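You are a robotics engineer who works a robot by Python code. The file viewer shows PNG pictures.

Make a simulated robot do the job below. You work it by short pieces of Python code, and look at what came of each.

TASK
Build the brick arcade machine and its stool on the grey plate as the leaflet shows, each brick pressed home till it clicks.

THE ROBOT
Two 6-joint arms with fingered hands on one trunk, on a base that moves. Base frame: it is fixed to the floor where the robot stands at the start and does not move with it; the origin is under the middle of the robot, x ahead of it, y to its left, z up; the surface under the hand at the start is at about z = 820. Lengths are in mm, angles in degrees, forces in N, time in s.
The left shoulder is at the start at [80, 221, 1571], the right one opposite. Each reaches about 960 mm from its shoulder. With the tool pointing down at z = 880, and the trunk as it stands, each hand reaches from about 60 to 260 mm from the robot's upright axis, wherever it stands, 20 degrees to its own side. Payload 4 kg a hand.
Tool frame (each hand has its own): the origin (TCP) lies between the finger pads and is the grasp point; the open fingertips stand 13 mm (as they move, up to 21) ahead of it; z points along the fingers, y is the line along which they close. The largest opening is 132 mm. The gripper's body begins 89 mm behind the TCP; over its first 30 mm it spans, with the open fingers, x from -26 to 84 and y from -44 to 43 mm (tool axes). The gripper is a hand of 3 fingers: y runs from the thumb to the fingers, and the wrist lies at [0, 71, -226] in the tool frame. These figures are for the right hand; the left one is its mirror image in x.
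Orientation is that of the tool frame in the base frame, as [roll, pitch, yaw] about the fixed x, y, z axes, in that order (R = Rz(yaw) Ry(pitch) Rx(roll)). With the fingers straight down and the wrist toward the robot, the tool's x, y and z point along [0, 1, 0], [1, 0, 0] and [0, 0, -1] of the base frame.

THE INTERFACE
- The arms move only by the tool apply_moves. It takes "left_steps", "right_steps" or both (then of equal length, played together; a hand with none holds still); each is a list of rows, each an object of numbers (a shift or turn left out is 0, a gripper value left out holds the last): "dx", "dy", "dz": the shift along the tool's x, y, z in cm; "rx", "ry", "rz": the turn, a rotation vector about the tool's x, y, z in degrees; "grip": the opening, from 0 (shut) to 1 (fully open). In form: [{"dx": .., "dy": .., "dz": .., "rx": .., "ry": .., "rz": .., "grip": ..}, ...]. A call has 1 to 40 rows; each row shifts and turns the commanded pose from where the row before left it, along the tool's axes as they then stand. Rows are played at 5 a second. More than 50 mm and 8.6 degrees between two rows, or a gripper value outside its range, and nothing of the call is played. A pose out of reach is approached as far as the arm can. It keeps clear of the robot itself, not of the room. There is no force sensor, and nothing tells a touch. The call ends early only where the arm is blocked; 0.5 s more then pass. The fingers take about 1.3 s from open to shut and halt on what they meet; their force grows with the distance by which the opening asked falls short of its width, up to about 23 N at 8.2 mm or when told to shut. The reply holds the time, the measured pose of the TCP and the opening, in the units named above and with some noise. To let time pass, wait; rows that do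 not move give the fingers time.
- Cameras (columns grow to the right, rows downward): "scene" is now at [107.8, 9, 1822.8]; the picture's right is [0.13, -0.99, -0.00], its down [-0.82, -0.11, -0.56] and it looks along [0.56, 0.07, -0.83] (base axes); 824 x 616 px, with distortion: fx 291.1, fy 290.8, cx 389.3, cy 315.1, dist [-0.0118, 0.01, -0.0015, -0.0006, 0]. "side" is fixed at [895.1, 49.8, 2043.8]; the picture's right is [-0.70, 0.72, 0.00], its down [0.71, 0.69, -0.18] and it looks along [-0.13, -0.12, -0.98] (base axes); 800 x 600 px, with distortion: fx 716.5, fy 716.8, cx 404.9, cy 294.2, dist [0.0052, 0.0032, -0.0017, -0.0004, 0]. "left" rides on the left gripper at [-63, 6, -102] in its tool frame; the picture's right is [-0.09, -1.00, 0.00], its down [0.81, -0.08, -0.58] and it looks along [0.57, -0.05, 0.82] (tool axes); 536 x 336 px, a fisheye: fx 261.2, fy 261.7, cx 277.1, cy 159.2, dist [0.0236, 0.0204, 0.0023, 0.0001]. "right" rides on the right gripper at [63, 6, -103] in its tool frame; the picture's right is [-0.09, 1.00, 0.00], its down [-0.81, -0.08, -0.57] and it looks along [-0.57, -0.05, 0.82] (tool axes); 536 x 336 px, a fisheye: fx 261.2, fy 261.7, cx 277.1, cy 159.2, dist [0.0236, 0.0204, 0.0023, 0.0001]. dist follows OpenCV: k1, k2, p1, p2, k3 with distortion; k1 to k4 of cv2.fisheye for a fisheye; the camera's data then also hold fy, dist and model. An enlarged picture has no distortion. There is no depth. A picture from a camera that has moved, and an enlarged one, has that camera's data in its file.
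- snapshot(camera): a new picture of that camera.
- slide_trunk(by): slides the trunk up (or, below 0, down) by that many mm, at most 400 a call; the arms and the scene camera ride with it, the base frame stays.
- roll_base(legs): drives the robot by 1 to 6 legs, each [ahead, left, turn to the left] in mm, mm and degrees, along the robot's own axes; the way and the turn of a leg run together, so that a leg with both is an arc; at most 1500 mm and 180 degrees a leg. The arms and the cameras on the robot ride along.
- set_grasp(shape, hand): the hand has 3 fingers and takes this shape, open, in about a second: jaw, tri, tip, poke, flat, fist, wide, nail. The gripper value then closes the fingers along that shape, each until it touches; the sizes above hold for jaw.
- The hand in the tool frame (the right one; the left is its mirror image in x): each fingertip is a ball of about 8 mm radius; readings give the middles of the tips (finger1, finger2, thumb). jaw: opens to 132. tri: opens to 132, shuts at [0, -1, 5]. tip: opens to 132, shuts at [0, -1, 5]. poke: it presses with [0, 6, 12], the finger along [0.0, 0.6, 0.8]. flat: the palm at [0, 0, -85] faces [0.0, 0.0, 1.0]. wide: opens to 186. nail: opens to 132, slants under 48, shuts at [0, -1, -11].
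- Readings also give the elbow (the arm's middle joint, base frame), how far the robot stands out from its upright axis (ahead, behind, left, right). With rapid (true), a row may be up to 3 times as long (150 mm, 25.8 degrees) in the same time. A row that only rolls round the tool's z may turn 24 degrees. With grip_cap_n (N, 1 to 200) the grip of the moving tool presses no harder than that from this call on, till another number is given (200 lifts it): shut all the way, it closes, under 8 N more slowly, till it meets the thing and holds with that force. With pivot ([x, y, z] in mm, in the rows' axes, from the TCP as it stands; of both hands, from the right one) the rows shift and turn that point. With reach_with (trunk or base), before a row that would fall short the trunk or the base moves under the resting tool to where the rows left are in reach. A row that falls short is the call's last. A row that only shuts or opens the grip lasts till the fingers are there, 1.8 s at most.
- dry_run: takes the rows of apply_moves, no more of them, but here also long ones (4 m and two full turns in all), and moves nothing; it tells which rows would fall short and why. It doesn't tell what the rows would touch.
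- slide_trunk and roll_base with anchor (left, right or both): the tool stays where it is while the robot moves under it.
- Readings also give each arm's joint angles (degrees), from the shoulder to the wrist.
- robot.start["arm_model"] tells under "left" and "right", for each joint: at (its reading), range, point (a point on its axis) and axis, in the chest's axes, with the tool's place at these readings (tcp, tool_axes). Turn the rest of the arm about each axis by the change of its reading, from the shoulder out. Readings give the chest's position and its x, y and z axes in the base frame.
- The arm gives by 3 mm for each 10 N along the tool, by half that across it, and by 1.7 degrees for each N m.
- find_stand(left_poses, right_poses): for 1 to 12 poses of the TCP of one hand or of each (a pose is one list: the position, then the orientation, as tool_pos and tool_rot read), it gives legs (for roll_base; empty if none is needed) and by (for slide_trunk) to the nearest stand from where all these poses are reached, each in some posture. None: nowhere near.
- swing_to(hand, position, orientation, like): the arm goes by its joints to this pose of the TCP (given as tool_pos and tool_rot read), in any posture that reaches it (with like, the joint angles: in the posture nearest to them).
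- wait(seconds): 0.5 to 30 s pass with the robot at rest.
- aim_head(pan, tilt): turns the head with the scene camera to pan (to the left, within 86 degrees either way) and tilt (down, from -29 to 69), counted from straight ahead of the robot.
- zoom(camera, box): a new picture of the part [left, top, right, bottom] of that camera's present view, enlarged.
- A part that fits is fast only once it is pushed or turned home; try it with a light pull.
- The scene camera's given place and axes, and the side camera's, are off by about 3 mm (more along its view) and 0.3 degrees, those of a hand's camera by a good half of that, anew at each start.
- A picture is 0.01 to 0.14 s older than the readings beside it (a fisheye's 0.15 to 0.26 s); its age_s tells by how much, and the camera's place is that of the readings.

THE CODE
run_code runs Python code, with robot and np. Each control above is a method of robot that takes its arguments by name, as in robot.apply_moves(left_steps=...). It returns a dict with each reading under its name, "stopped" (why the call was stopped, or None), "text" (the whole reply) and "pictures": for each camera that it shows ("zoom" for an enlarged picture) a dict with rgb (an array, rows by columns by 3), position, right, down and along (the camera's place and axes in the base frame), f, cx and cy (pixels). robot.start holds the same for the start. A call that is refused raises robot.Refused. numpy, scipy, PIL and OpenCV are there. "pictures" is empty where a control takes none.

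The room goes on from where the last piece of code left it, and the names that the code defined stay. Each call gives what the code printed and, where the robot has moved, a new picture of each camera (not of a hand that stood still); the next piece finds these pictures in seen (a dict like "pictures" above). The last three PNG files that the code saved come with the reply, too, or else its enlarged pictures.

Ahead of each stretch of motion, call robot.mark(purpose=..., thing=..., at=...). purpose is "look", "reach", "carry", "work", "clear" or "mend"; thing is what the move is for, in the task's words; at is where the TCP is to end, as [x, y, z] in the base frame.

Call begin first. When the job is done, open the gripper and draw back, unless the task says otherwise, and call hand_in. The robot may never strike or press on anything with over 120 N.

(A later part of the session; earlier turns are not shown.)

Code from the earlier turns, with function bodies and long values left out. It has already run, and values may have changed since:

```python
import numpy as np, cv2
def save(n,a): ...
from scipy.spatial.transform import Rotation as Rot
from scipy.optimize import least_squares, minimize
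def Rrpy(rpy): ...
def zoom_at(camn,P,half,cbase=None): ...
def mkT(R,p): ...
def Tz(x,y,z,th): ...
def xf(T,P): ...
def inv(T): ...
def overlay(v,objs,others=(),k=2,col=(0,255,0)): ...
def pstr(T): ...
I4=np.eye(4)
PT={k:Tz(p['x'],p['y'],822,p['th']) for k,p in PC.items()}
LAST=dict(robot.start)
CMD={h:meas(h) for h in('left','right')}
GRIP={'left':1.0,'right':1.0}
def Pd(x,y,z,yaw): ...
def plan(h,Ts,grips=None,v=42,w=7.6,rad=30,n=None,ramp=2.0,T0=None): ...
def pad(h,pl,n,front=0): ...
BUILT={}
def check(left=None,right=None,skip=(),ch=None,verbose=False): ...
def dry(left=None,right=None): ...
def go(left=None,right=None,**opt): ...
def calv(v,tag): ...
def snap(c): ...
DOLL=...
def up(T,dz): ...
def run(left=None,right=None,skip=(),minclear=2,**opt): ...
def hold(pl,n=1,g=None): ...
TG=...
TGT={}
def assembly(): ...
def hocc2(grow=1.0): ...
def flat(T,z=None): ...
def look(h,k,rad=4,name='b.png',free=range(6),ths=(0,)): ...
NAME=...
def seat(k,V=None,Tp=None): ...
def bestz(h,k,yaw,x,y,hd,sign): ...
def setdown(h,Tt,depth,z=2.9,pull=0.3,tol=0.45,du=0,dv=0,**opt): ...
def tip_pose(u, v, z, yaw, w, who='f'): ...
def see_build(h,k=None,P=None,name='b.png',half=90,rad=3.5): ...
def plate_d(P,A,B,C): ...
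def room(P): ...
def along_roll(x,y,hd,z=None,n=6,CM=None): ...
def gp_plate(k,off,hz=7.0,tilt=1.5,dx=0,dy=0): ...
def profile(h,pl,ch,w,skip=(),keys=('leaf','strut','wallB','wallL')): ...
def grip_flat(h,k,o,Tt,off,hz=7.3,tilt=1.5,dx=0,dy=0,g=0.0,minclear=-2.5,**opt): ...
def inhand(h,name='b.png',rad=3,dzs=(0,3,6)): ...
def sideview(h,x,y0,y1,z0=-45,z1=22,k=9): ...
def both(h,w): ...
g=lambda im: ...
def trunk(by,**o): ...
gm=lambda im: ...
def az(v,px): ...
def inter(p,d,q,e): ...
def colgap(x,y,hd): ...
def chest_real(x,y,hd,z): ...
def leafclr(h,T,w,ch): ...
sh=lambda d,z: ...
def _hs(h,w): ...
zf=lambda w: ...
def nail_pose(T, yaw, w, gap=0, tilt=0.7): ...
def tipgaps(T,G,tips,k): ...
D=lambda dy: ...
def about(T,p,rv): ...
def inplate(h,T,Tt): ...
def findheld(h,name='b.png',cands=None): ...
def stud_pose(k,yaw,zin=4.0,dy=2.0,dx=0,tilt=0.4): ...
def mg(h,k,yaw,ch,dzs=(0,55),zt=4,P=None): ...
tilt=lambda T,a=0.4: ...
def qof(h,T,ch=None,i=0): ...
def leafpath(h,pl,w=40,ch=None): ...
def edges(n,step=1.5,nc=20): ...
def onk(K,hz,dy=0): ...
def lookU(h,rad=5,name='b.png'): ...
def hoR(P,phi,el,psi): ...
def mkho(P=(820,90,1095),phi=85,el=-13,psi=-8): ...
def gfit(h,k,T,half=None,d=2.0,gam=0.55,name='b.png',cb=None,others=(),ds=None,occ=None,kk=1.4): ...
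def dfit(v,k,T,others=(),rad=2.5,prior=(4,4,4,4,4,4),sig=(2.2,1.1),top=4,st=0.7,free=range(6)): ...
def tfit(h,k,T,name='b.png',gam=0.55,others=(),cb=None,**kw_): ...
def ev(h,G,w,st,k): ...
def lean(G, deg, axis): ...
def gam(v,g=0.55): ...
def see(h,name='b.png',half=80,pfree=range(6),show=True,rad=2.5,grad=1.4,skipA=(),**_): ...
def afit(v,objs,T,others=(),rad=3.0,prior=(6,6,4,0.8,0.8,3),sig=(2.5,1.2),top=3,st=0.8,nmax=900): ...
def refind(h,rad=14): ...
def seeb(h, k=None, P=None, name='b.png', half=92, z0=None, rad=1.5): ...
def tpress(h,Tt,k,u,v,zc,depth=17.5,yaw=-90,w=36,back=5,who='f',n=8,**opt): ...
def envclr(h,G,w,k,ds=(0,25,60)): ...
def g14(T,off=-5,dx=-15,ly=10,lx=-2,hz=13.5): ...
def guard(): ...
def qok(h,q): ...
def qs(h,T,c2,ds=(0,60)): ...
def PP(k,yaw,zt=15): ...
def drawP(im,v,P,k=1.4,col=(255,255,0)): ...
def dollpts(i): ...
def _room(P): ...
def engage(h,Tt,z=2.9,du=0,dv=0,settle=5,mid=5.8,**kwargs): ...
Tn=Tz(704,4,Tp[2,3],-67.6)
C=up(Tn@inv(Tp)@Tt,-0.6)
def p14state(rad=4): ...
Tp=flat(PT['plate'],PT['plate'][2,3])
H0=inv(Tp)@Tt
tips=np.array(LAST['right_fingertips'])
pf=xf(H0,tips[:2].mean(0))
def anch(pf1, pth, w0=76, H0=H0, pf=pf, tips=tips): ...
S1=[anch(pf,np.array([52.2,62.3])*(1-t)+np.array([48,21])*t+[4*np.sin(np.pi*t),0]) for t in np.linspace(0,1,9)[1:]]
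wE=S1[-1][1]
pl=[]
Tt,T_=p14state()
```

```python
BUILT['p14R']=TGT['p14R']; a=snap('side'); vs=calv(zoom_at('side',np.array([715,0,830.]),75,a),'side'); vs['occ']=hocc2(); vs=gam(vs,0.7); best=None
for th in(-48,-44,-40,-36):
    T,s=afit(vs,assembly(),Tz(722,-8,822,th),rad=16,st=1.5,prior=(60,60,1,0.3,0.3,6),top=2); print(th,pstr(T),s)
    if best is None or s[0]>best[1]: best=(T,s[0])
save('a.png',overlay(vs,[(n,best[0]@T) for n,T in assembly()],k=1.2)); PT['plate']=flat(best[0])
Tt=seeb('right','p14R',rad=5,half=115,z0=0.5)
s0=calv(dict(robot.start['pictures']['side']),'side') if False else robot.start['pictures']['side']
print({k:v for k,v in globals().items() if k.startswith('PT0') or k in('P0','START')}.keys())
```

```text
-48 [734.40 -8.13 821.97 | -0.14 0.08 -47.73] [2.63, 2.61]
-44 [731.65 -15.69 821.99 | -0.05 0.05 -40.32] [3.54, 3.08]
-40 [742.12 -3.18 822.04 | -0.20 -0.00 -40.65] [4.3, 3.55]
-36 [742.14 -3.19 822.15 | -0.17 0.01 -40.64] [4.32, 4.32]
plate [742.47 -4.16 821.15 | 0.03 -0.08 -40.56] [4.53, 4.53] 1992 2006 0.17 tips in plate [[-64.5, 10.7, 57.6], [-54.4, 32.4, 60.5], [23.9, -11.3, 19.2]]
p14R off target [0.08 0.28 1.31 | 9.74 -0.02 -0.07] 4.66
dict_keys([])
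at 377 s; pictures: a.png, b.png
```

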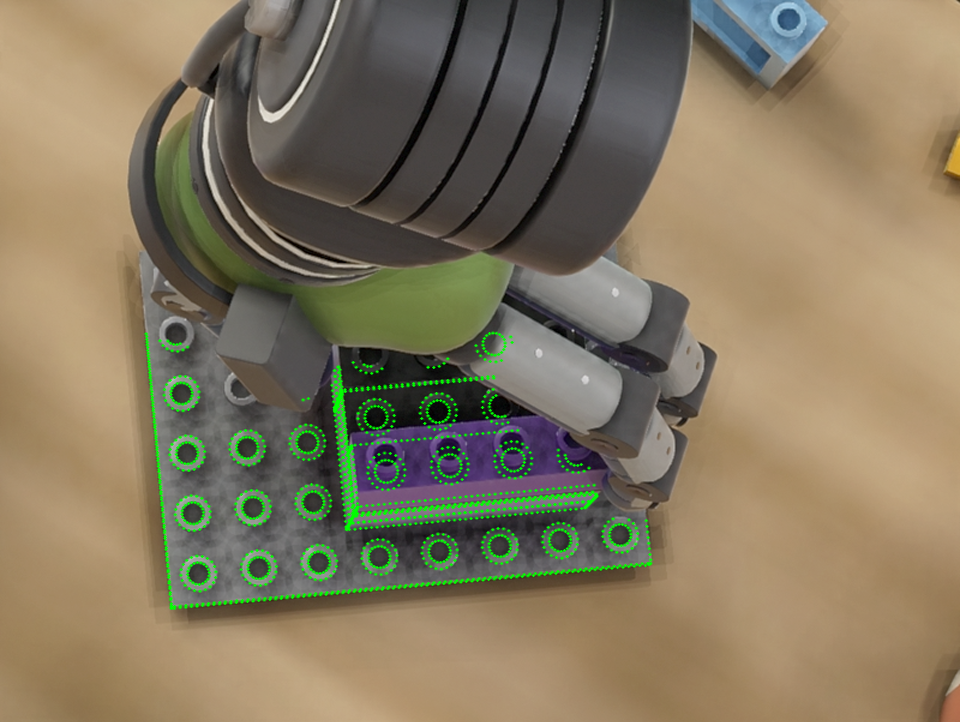

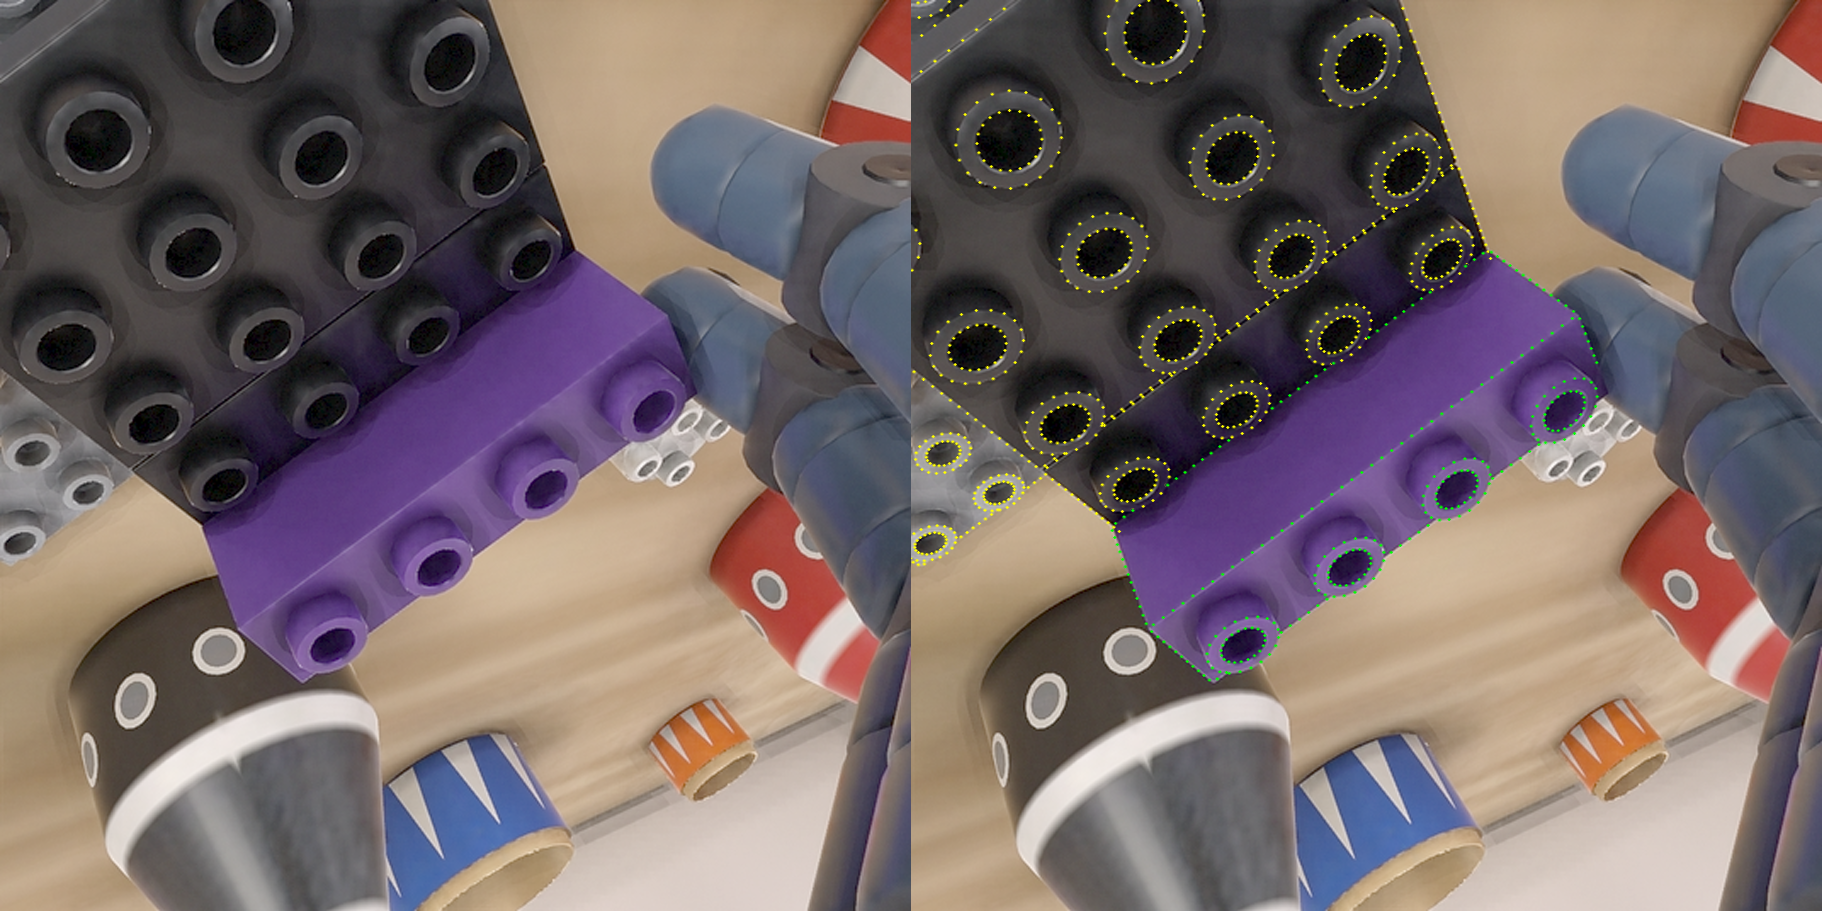

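```python
v0=dict(robot.start['pictures']['side']); v0=calv(v0,'side'); v0.pop('lab',None); v0['occ']=None
T,s=afit(v0,[('plate',I4)],Tz(697,1,822,-68),rad=8,st=1.0,prior=(60,60,0.5,0.2,0.2,6),sig=(1.0,0.6),top=3); print('start',pstr(T),s); PSTART=T
save('b.png',overlay(v0,[('plate',T)],k=4)[1080:1560,1560:2160])
Tp=flat(PT['plate'],PT['plate'][2,3]); BUILT['p14R']=Tz(-16,24.3,52.5,0)@mkT(Rrpy([9.7,0,0]),[0,0,0])@mkT(TGT['p14R'][:3,:3],[0,0,0]); CMD['right']=Tt
def inP(u,v,z,yaw,Tp=None): return (PT['plate'] if Tp is None else Tp)@Pd(u,v,z,yaw)
Gb=inP(-16,6,42+4.6,-90,Tp); GRIP['right']=82/132
for w1,w2 in((100,100),(108,104)):
    W1=up(Tt,1); W1[:3,3]+=Tp[:3,:3]@[0,0,0]
    pl=[(W1,w1/132)]; g0=GRIP['right']; GRIP['right']=w1/132; pl+=plan('right',[up(Gb,2),Gb],[w2/132,84/132],v=8,w=5,ramp=1.5,T0=W1,rad=1); GRIP['right']=g0
    print([check(right=[(T,g)])['right']['clear'][:2] for T,g in pl],check(right=pl)['right']['margin'])
```

```text
start [698.28 -3.07 822.01 | -0.01 0.00 -67.43] [2.21, 2.21, 2.21]
[(-0.0, 'plate'), (1.1, 'plate'), (3.4, 'plate'), (6.7, 'plate'), (10.3, 'plate'), (13.9, 'plate'), (16.1, 'p12R'), (17.0, 'p24F'), (17.5, 'k24'), (9.6, 'p24F')] (40, 7)
[(-1.2, 'plate'), (-0.8, 'plate'), (2.0, 'plate'), (5.8, 'plate'), (9.6, 'plate'), (13.4, 'plate'), (17.4, 'plate'), (19.2, 'p24F'), (19.5, 'p24F'), (9.6, 'p24F')] (40, 7)
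at 377 s; pictures: b.png
```

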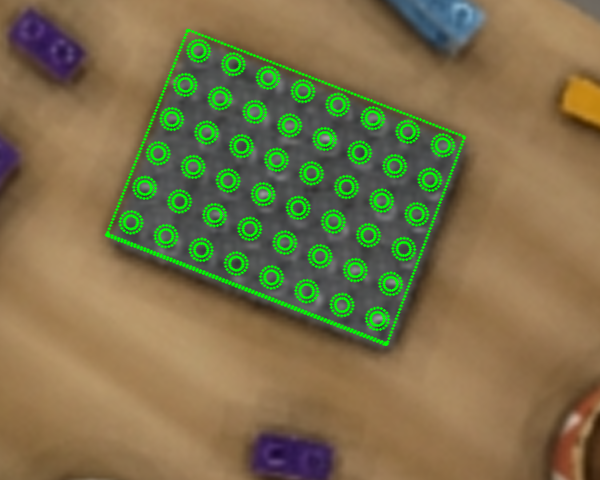

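```python
W1=up(about(Tt,[0,0,0],[4,0,0]),2); print(inplate('right',Tp,W1))
pl=plan('right',[W1,up(Gb,2),Gb],[96/132,98/132,80/132],v=8,w=4.5,ramp=1.5,rad=1); print([check(right=[(T,g)])['right']['clear'][:2] for T,g in pl])
robot.mark(purpose='mend',thing='grey plate',at=Gb[:3,3].round().tolist())
r=run(right=hold(pl,3),minclear=-1.5); Tt=seeb('right',P=(-16,0,45),rad=3,half=105)
```

```text
[[-65.2  11.4  56.3]
 [-55.1  33.1  59.2]
 [ 25.2 -12.4  24.2]]
[(0.5, 'p14R'), (5.8, 'plate'), (7.9, 'plate'), (10.5, 'plate'), (12.5, 'p14R'), (13.9, 'p12R'), (15.0, 'p12R'), (15.9, 'p24F'), (16.4, 'p24F'), (7.6, 'p24F')]
{'right': {'n': 13, 'clear': (0.5, 'p14R', 'fing', 0), 'margin': (40, 3), 'jump': 4, 'q': [-38, -1, 79, -41, -75, -89]}, 'arms': 182} 
right t 379.9 at [733.1, 11.2, 869.9] [179.8, 0.3, -130.8] err [-1.1  0.4  2.2] w 73.3 [[13.0, 44.3, 4.2], [-11.9, 46.1, 6.1], [0.5, -43.9, 4.8]]
plate [743.21 -3.56 821.93 | 0.13 -0.02 -40.71] [4.85, 4.85] 3226 3270 0.24 tips in plate [[-60.2, -6.9, 42.7], [-62.0, 18.0, 40.9], [28.0, 5.4, 41.8]]
at 380 s; pictures: scene, right, side, b.png
```

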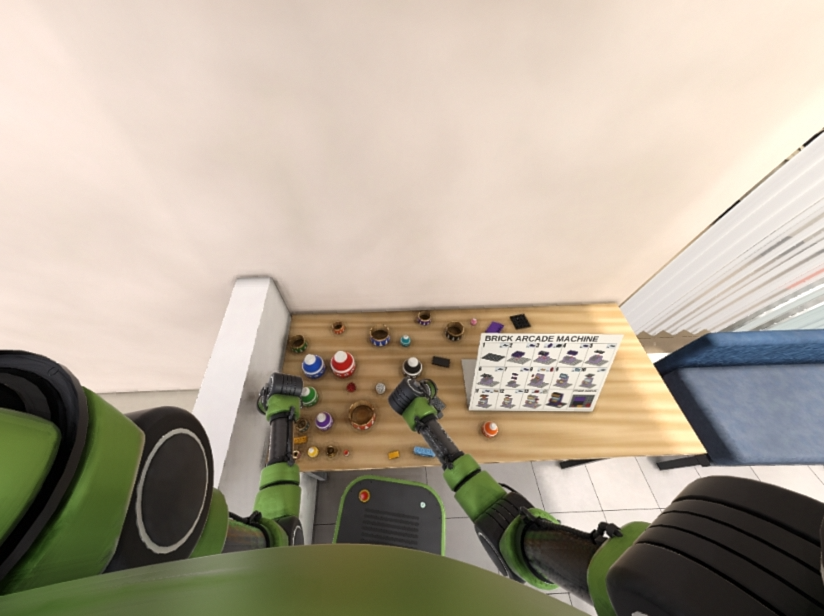

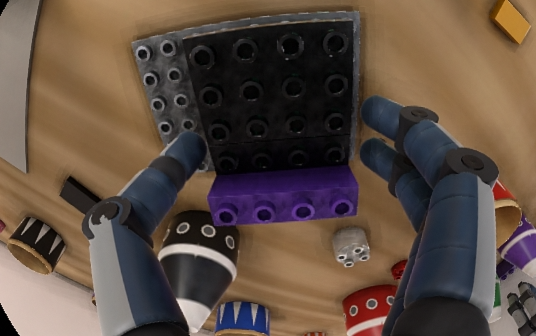

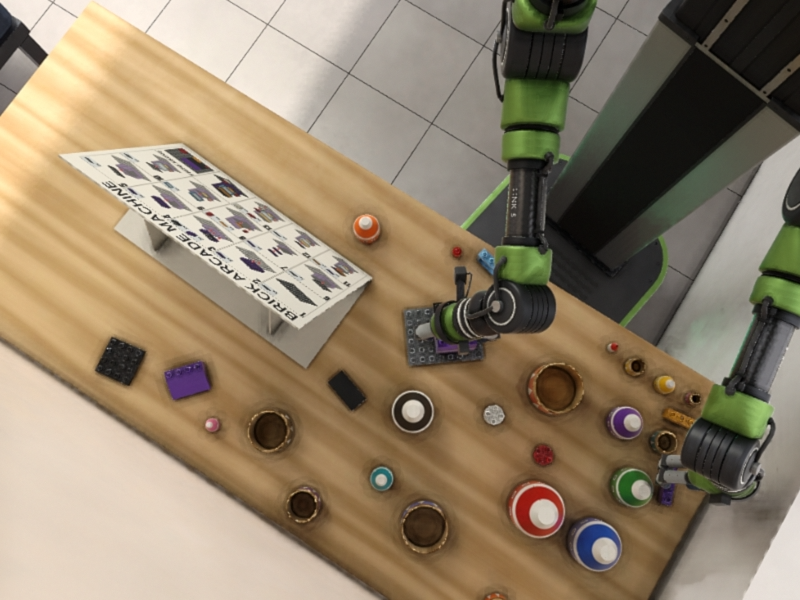

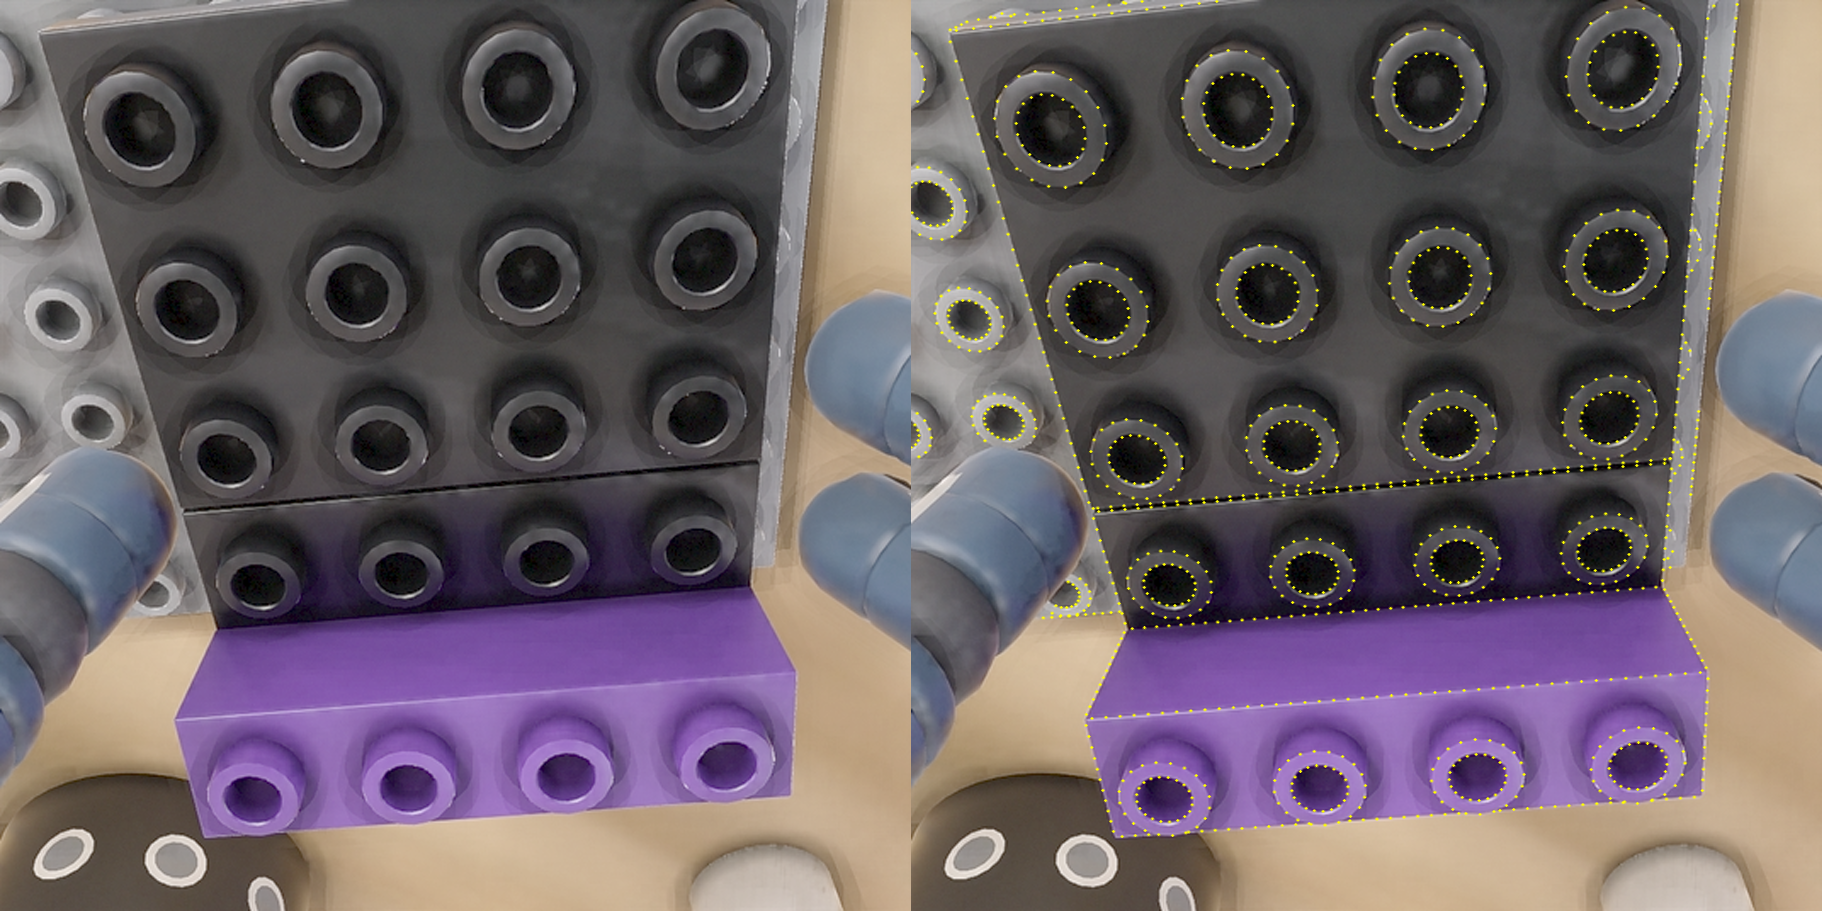

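```python
Tp=flat(PT['plate'],PT['plate'][2,3]); CMD['right']=Tt; Tn=Tz(701,-1,Tp[2,3],-67.4); C0_=inP(-16.3,6,42+4.6,-90,Tp); C1_=up(Tn@inv(Tp)@C0_,-0.4)
pl=[(C0_,0.0),(C0_,None)]+hold(plan('right',[C1_],v=8,w=4.5,ramp=2,T0=C0_),2)+[(C1_,78/132)]
print(check(right=[(T,60/132) for T,g in pl],skip=tuple(BUILT)+('plate',)),dry(right=pl))
robot.mark(purpose='mend',thing='grey plate',at=C1_[:3,3].round().tolist())
r=go(right=pl,grip_cap_n=8); PT['plate']=Tn; Tt=seeb('right',P=(-16,0,45),rad=4,half=105)
```

```text
{'right': {'n': 13, 'clear': (67.4, 'win', 'fing', 9), 'margin': (21, 9), 'jump': 4, 'q': [-42, 0, 77, -37, -94, -66]}, 'arms': 157} ['every row is in reach']
right t 383.5 at [697.2, 14.9, 868.2] [-179.8, 0.1, -157.2] err [-3.1 -1.5  0.1] w 76.3 [[11.7, 46.9, 4.5], [-12.6, 48.0, 5.1], [-0.3, -48.4, 2.9]]
plate [700.27 -0.07 820.99 | 0.03 -0.09 -66.40] [4.96, 4.96] 3233 3284 0.25 tips in plate [[-62.0, -5.3, 41.5], [-62.8, 19.0, 40.9], [33.5, 5.5, 43.4]]
at 384 s; pictures: scene, right, side, b.png
```

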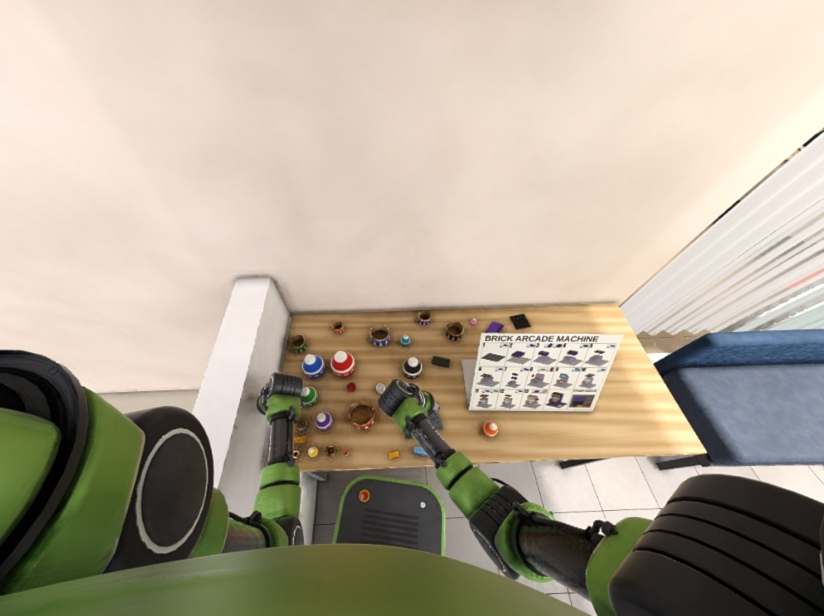

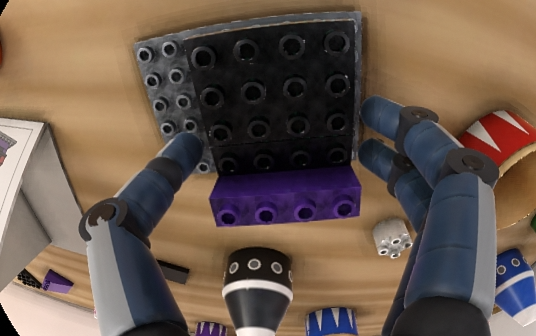

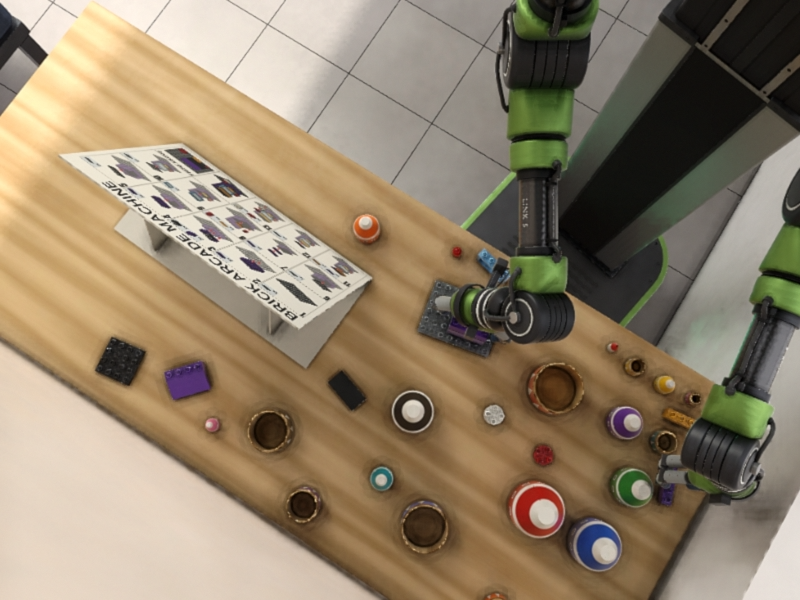

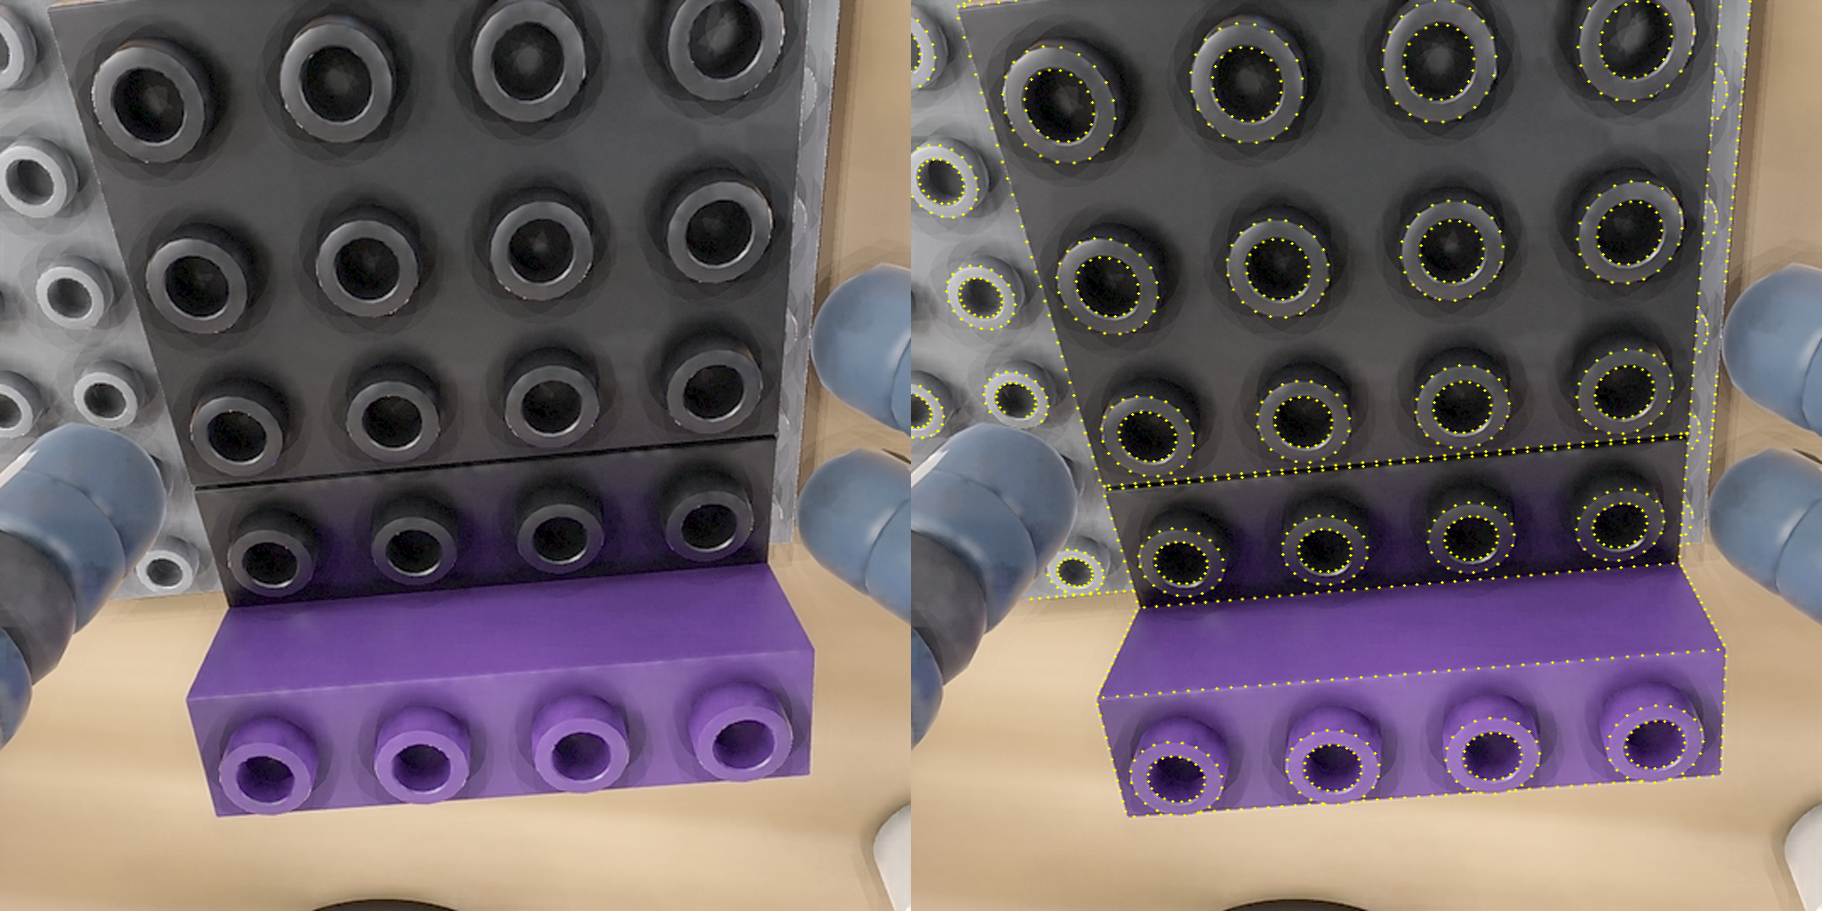

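```python
PT['plate']=flat(PT['plate'],PT['plate'][2,3]); CMD['right']=Tt
TP=tip_pose(-16,19.6,87,-68,40,'t')
pl=hold(plan('right',[up(Tt,46),up(TP,5),TP],[None,40/132,None],rad=[10,4],v=12,w=5,ramp=2),4)
robot.mark(purpose='mend',thing=NAME['p14R'],at=up(TP,-6)[:3,3].round().tolist())
r=run(right=pl,minclear=0,grip_cap_n=200); Tt,T_=p14state(2)
```

```text
{'right': {'n': 15, 'clear': (3.6, 'p14R', 'fing', 10), 'margin': (16, 4), 'jump': 3, 'q': [-47, -4, 90, -40, -89, -85]}, 'arms': 148} 
right t 386.6 at [689.3, 43.3, 913.3] [179.5, -0.3, -134.2] err [-1.8  0.6  0.3] w 40.7 [[12.1, 28.6, 5.2], [-11.7, 27.7, 5.1], [0.5, -29.8, 3.9]]
plate [700.33 -0.32 820.99 | 0.09 -0.10 -66.42] [4.98, 4.98] 3278 3288 0.2 tips in plate [[-65.4, -13.7, 86.7], [-73.5, 8.7, 86.7], [-15.6, 18.9, 87.5]]
p14R off target [0.01 0.47 1.13 | 0.84 0.18 0.22] 4.74
[-15.99 24.47 52.33 | 10.54 0.18 0.22] tips in brick [[-49.7, -31.1, 40.6], [-57.7, -9.0, 36.5], [0.2, 1.0, 35.6]]
at 387 s; pictures: scene, right, side, b.png
```

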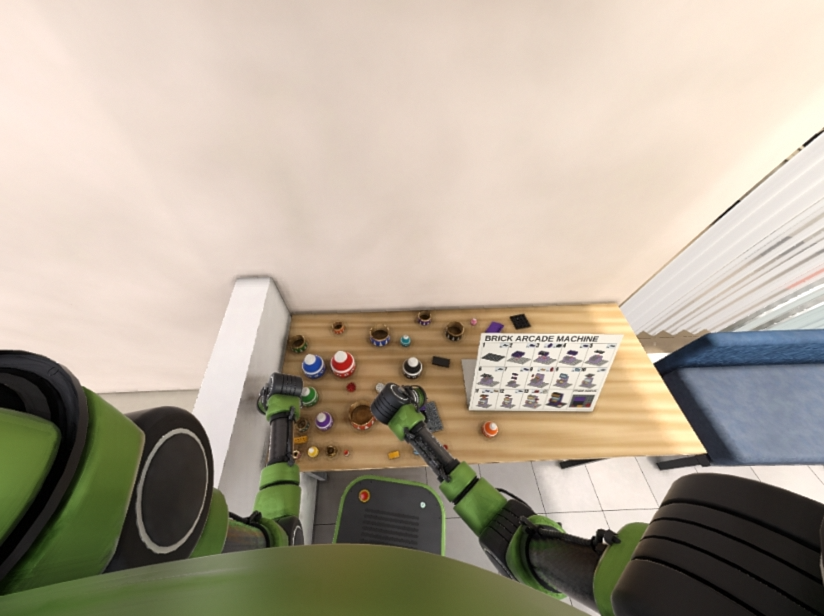

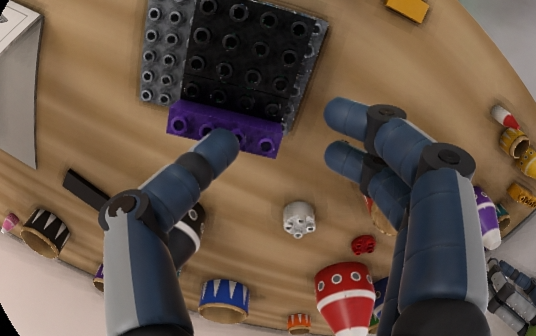

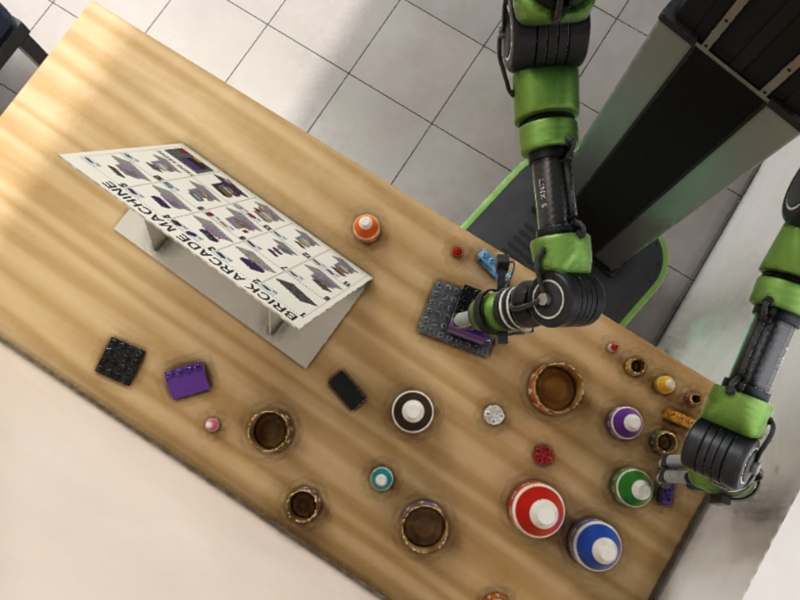

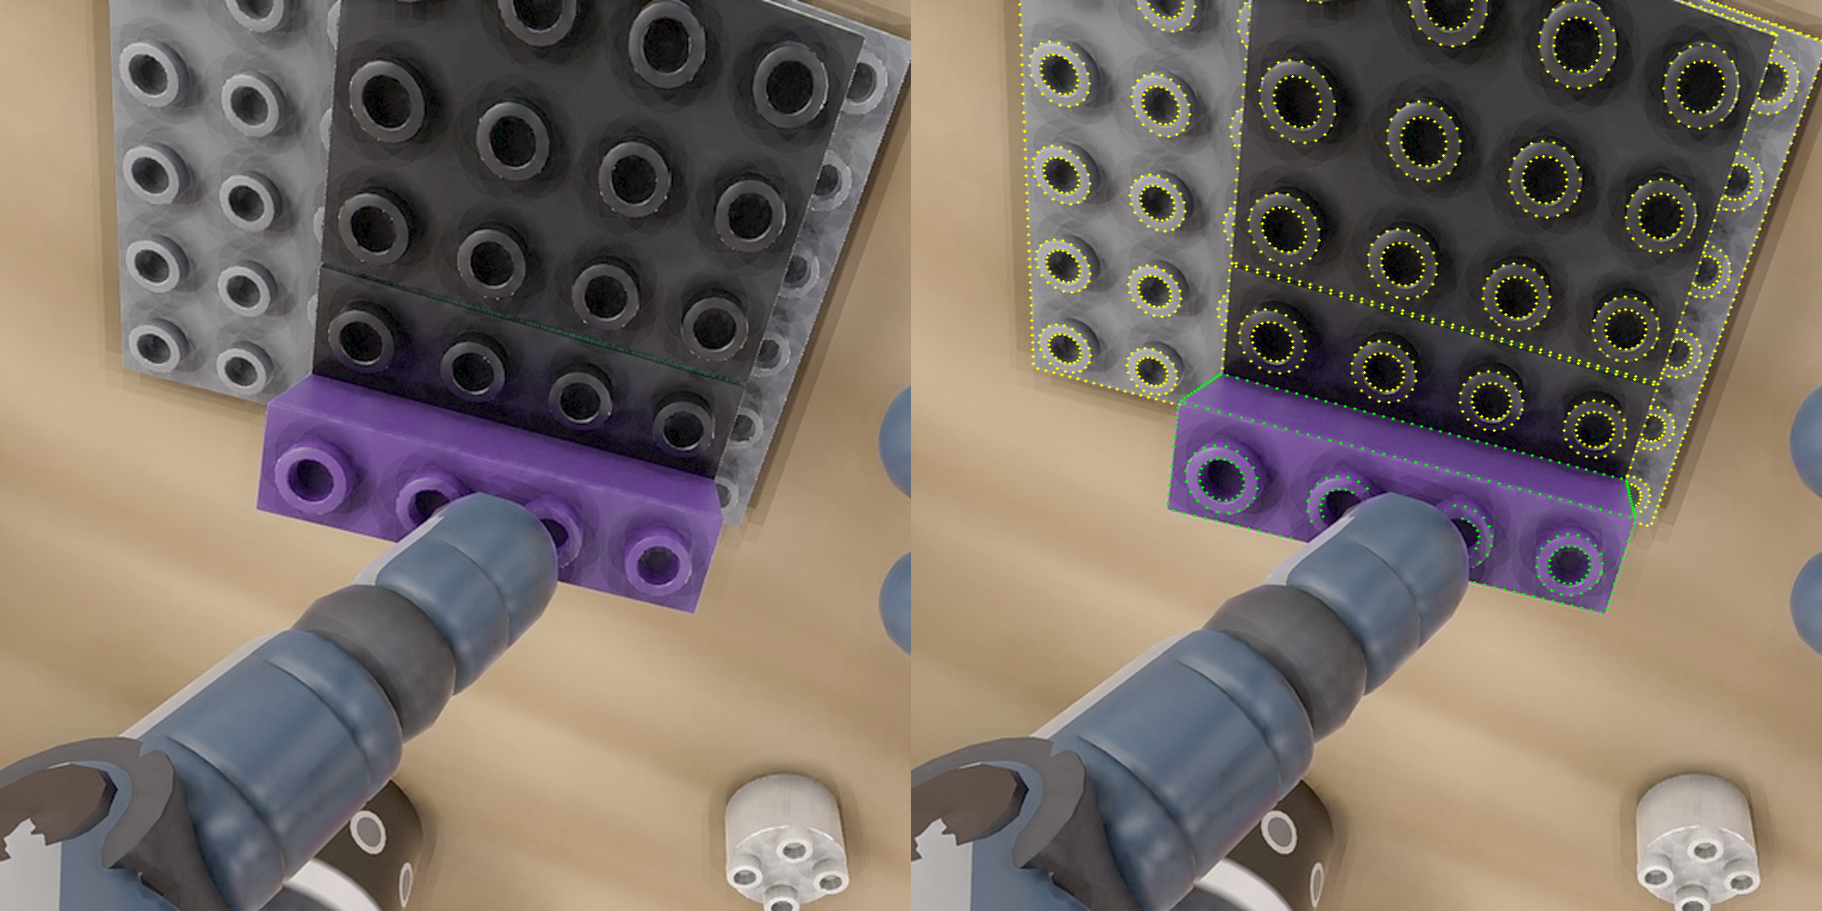

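```python
PT['plate']=flat(PT['plate'],PT['plate'][2,3]); CMD['right']=Tt; tp=lambda v,z:tip_pose(-16.3,v,z-1,-68,41,'t')
pl=[(tp(v_,z_),None) for v_,z_ in[(19.4,85),(19.4,82.5),(19.4,80.5),(19.6,78.5),(20.6,76.8),(21.9,75.2),(23.2,73.6),(24,72),(24.2,71),(24.2,71),(24.2,71),(24.2,75),(24.2,82),(24.2,88),(24.2,90)]]
r=go(right=hold(pl,3)); BUILT['p14R']=TGT['p14R']; Tt=seeb('right','p14R',rad=4,half=100,z0=0.4)
```

```text
right t 390.3 at [695.0, 45.8, 916.4] [179.8, 0.3, -134.3] err [0.1 0.9 1.4] w 39.9 [[12.1, 28.6, 5.2], [-11.7, 27.7, 5.1], [0.5, -29.8, 3.9]]
plate [703.01 -1.06 821.86 | 0.14 -0.00 -66.63] [4.89, 4.89] 3221 3234 0.19 tips in plate [[-66.9, -10.2, 88.9], [-75.1, 12.2, 89.0], [-17.2, 22.6, 90.1]]
p14R off target [-0.09 0.24 -0.21 | 0.04 0.63 0.24] 4.94
at 390 s; pictures: scene, right, side, b.png
```

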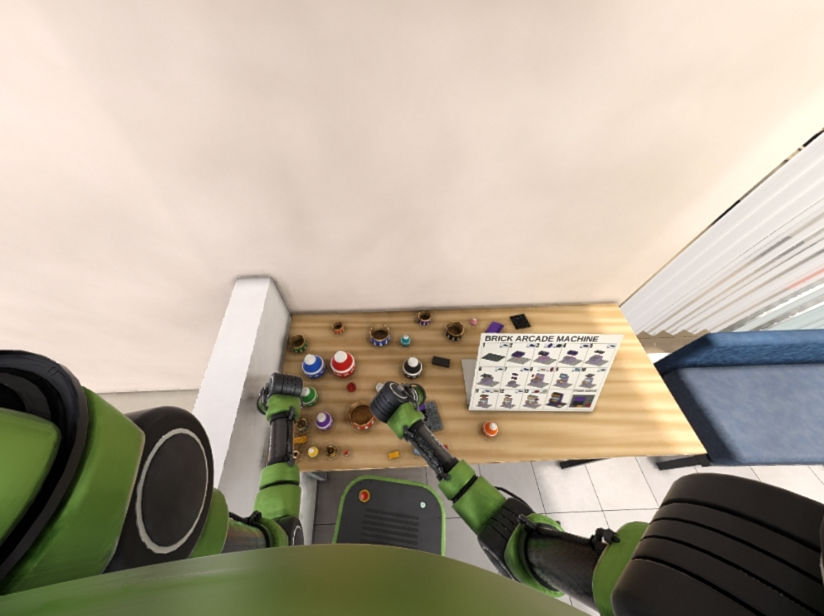

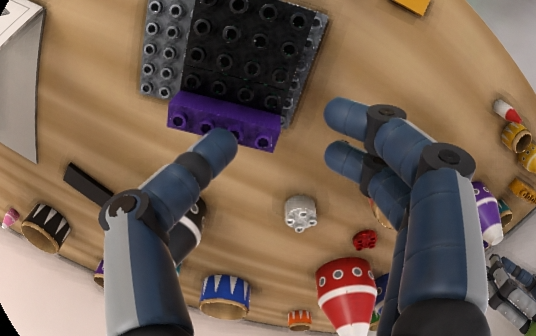

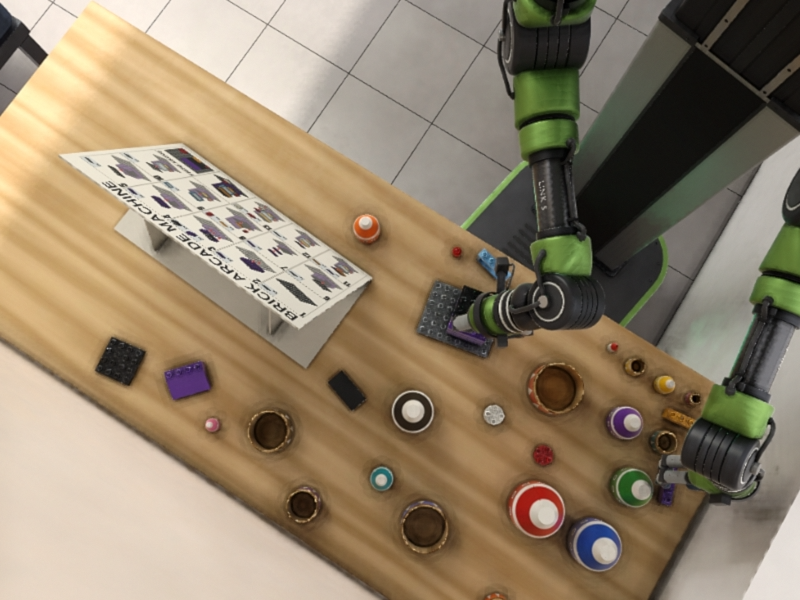

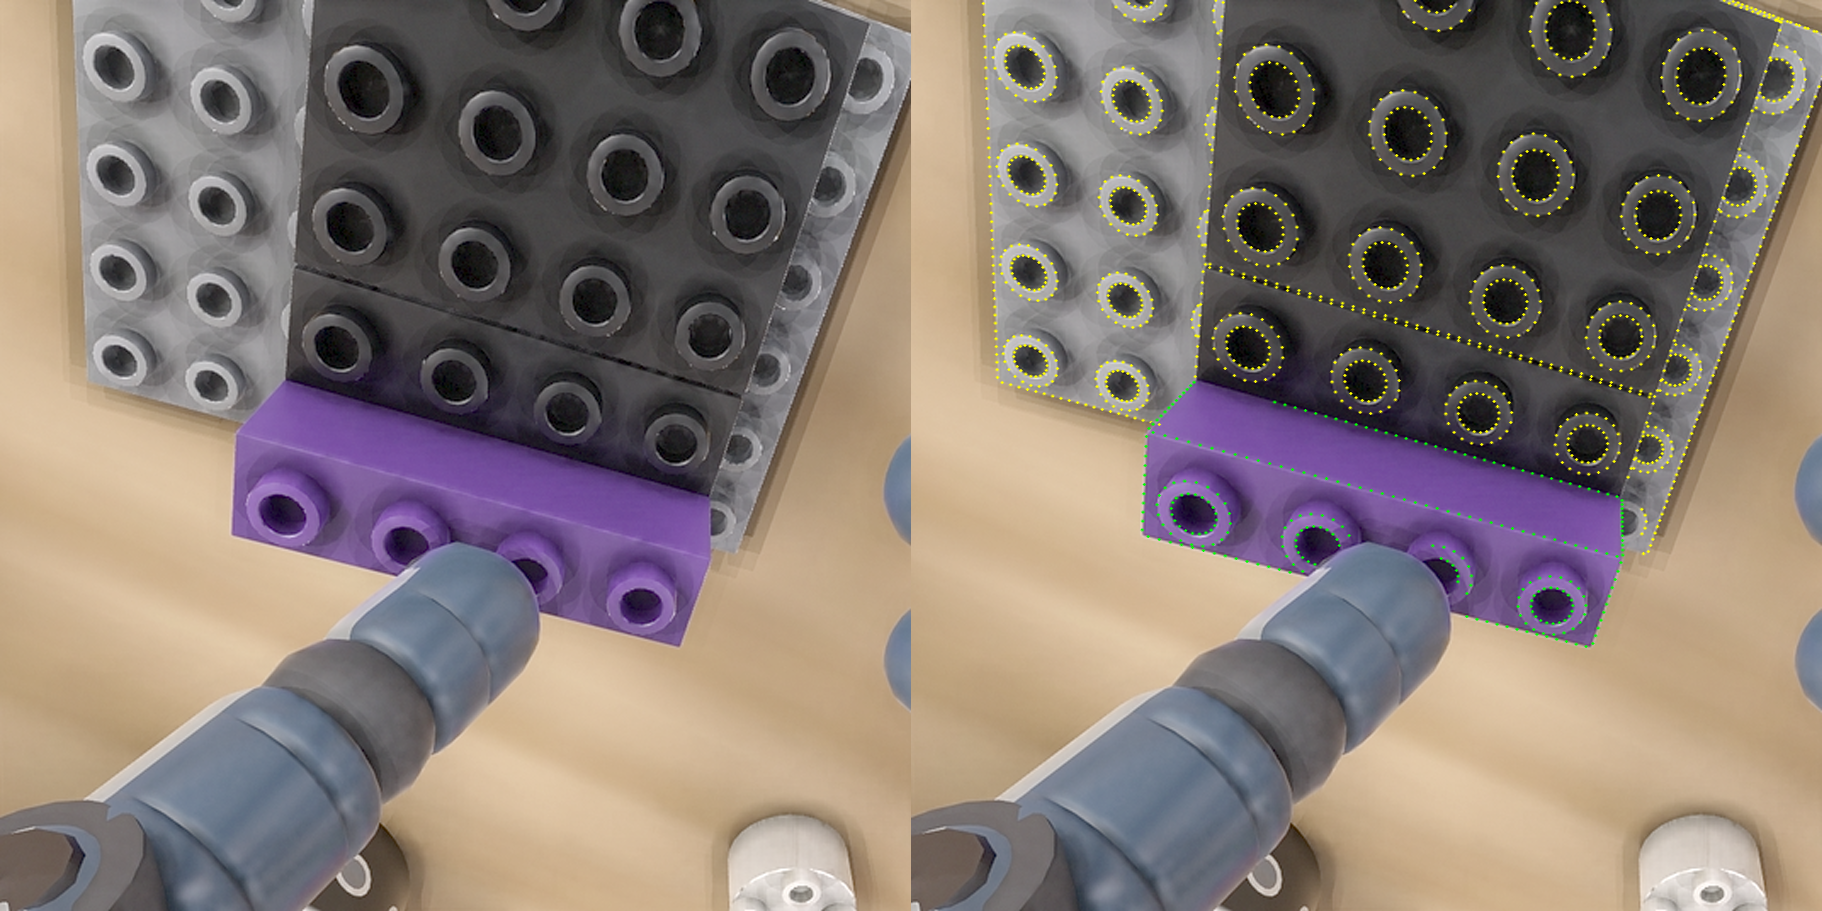

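```python
CMD['right']=Tt; PT['plate']=flat(PT['plate'],PT['plate'][2,3])
o,TtL=look('left','p14L',rad=4); dd=o['T'][:2,3]-PT['p14L'][:2,3]; PT['p14L']=flat(o['T'],o['T'][2,3]); CMD['left']=TtL
for i in(6,7,10,15,16): d=DOLL[i]; DOLL[i]=(d[0]+dd[0],d[1]+dd[1])+d[2:]
PT['o14'][:2,3]+=dd
G=g14(PT['p14L'],off=-3,dx=-14,ly=10,lx=-6); print([check(left=[(up(G,d),25/132)],skip=('p14L',))['left']['clear'][:2] for d in(0,15,40)])
PLs=[PP('p14L',-66.6),PP('otile',-66.6,3),Pd(579,71,825,-68)]
for W in[(650,-230,950,-140),(660,-200,960,-150),(640,-260,950,-130),(680,-180,960,-170),(700,-160,980,-180)]:
    T=Pd(*W); print(W,check(right=[(T,30/132)])['right'],[check([(P_,26/132)],[(T,30/132)])['arms'] for P_ in PLs])
```

```text
p14L [664.19 432.13 822.02 | 0.19 0.54 29.93] was [669.96 432.87 820.74 | 0.00 0.00 29.95] s 6.3 306 307 0.03 | in tool [-0.52 -9.03 61.45 | -173.42 -10.00 -3.57]
[(2.1, 'doll6'), (5.4, 'doll6'), (7.0, 'wallL')]
(650, -230, 950, -140) {'n': 1, 'clear': (60.6, 'doll2', 'fing', 0), 'margin': (31, 0), 'jump': 0, 'q': [3, -28, 116, -33, -63, -122]} [53, 31, 139]
(660, -200, 960, -150) {'n': 1, 'clear': (63.5, 'doll2', 'fing', 0), 'margin': (32, 0), 'jump': 0, 'q': [-7, -25, 115, -38, -77, -107]} [20, 1, 120]
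(640, -260, 950, -130) {'n': 1, 'clear': (75.7, 'doll2', 'fing', 0), 'margin': (27, 0), 'jump': 0, 'q': [15, -30, 117, -22, -51, -145]} [92, 65, 170]
(680, -180, 960, -170) {'n': 1, 'clear': (62.2, 'doll2', 'fing', 0), 'margin': (21, 0), 'jump': 0, 'q': [-12, -18, 110, -40, -94, -89]} [-1, -8, 122]
(700, -160, 980, -180) {'n': 1, 'clear': (84.8, 'doll2', 'fing', 0), 'margin': (10, 0), 'jump': 0, 'q': [-14, -12, 109, -40, -105, -82]} [-4, 15, 141]
at 390 s; pictures: b.png
```

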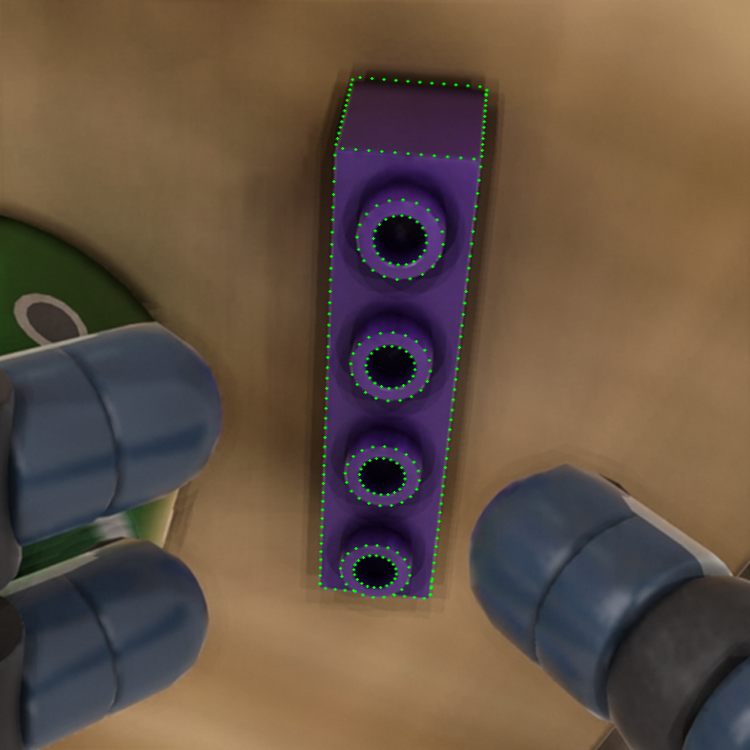

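```python
RP=Pd(712,-300,955,-148); print(check(right=[(RP,30/132)])['right'],[check([(P_,26/132)],[(RP,30/132)])['arms'] for P_ in PLs])
plR=plan('right',[Pd(680,10,950,-136),RP],[None,30/132],rad=30,v=36,ramp=3)
plL=hold(plan('left',[up(G,22),G],rad=5,v=7,ramp=2),4); n=max(len(plL),len(plR))
robot.mark(purpose='reach',thing=NAME['p14L'],at=G[:3,3].round().tolist())
r=run(left=pad('left',plL,n),right=pad('right',plR,n),skip=('p14L',),minclear=1)
o,TtL=look('left','p14L',rad=3); print(inplate('left',o['T'],TtL).tolist())
```

```text
{'n': 1, 'clear': (67.4, 'doll2', 'fing', 0), 'margin': (39, 0), 'jump': 0, 'q': [16, -16, 108, -30, -64, -129]} [116, 102, 183]
{'left': {'n': 13, 'clear': (2.3, 'doll6', 'fing', 7), 'margin': (38, 0), 'jump': 1, 'q': [20, -14, 87, -37, -71, -69]}, 'right': {'n': 13, 'clear': (10.9, 'p14R', 'fing', 0), 'margin': (23, 2), 'jump': 8, 'q': [16, -16, 108, -30, -64, -129]}, 'arms': 151} 
left t 393.5 at [650.4, 423.6, 840.4] [173.8, -10.3, 27.4] err [-1.  -1.1  0.4] w 24.8 [[-11.7, 20.3, 5.4], [12.2, 20.0, 5.0], [-0.5, -21.9, 4.5]]
right t 393.5 at [707.6, -300.2, 955.2] [-179.8, -0.2, -148.0] err [-4.4 -0.2  0.2] w 30.3 [[11.8, 23.3, 4.7], [-12.4, 22.7, 4.9], [0.6, -23.7, 3.9]]
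p14L [664.12 432.97 823.26 | 0.38 0.25 30.01] was [664.19 432.13 822.02 | 0.00 0.00 29.93] s 7.8 349 355 0.02 | in tool [12.10 -3.71 20.55 | -172.83 -10.25 -3.77]
[[-27.6, -20.9, 13.1], [-4.2, -21.6, 17.9], [-14.0, 20.5, 11.3]]
at 393 s; pictures: scene, right, left, side, b.png
```

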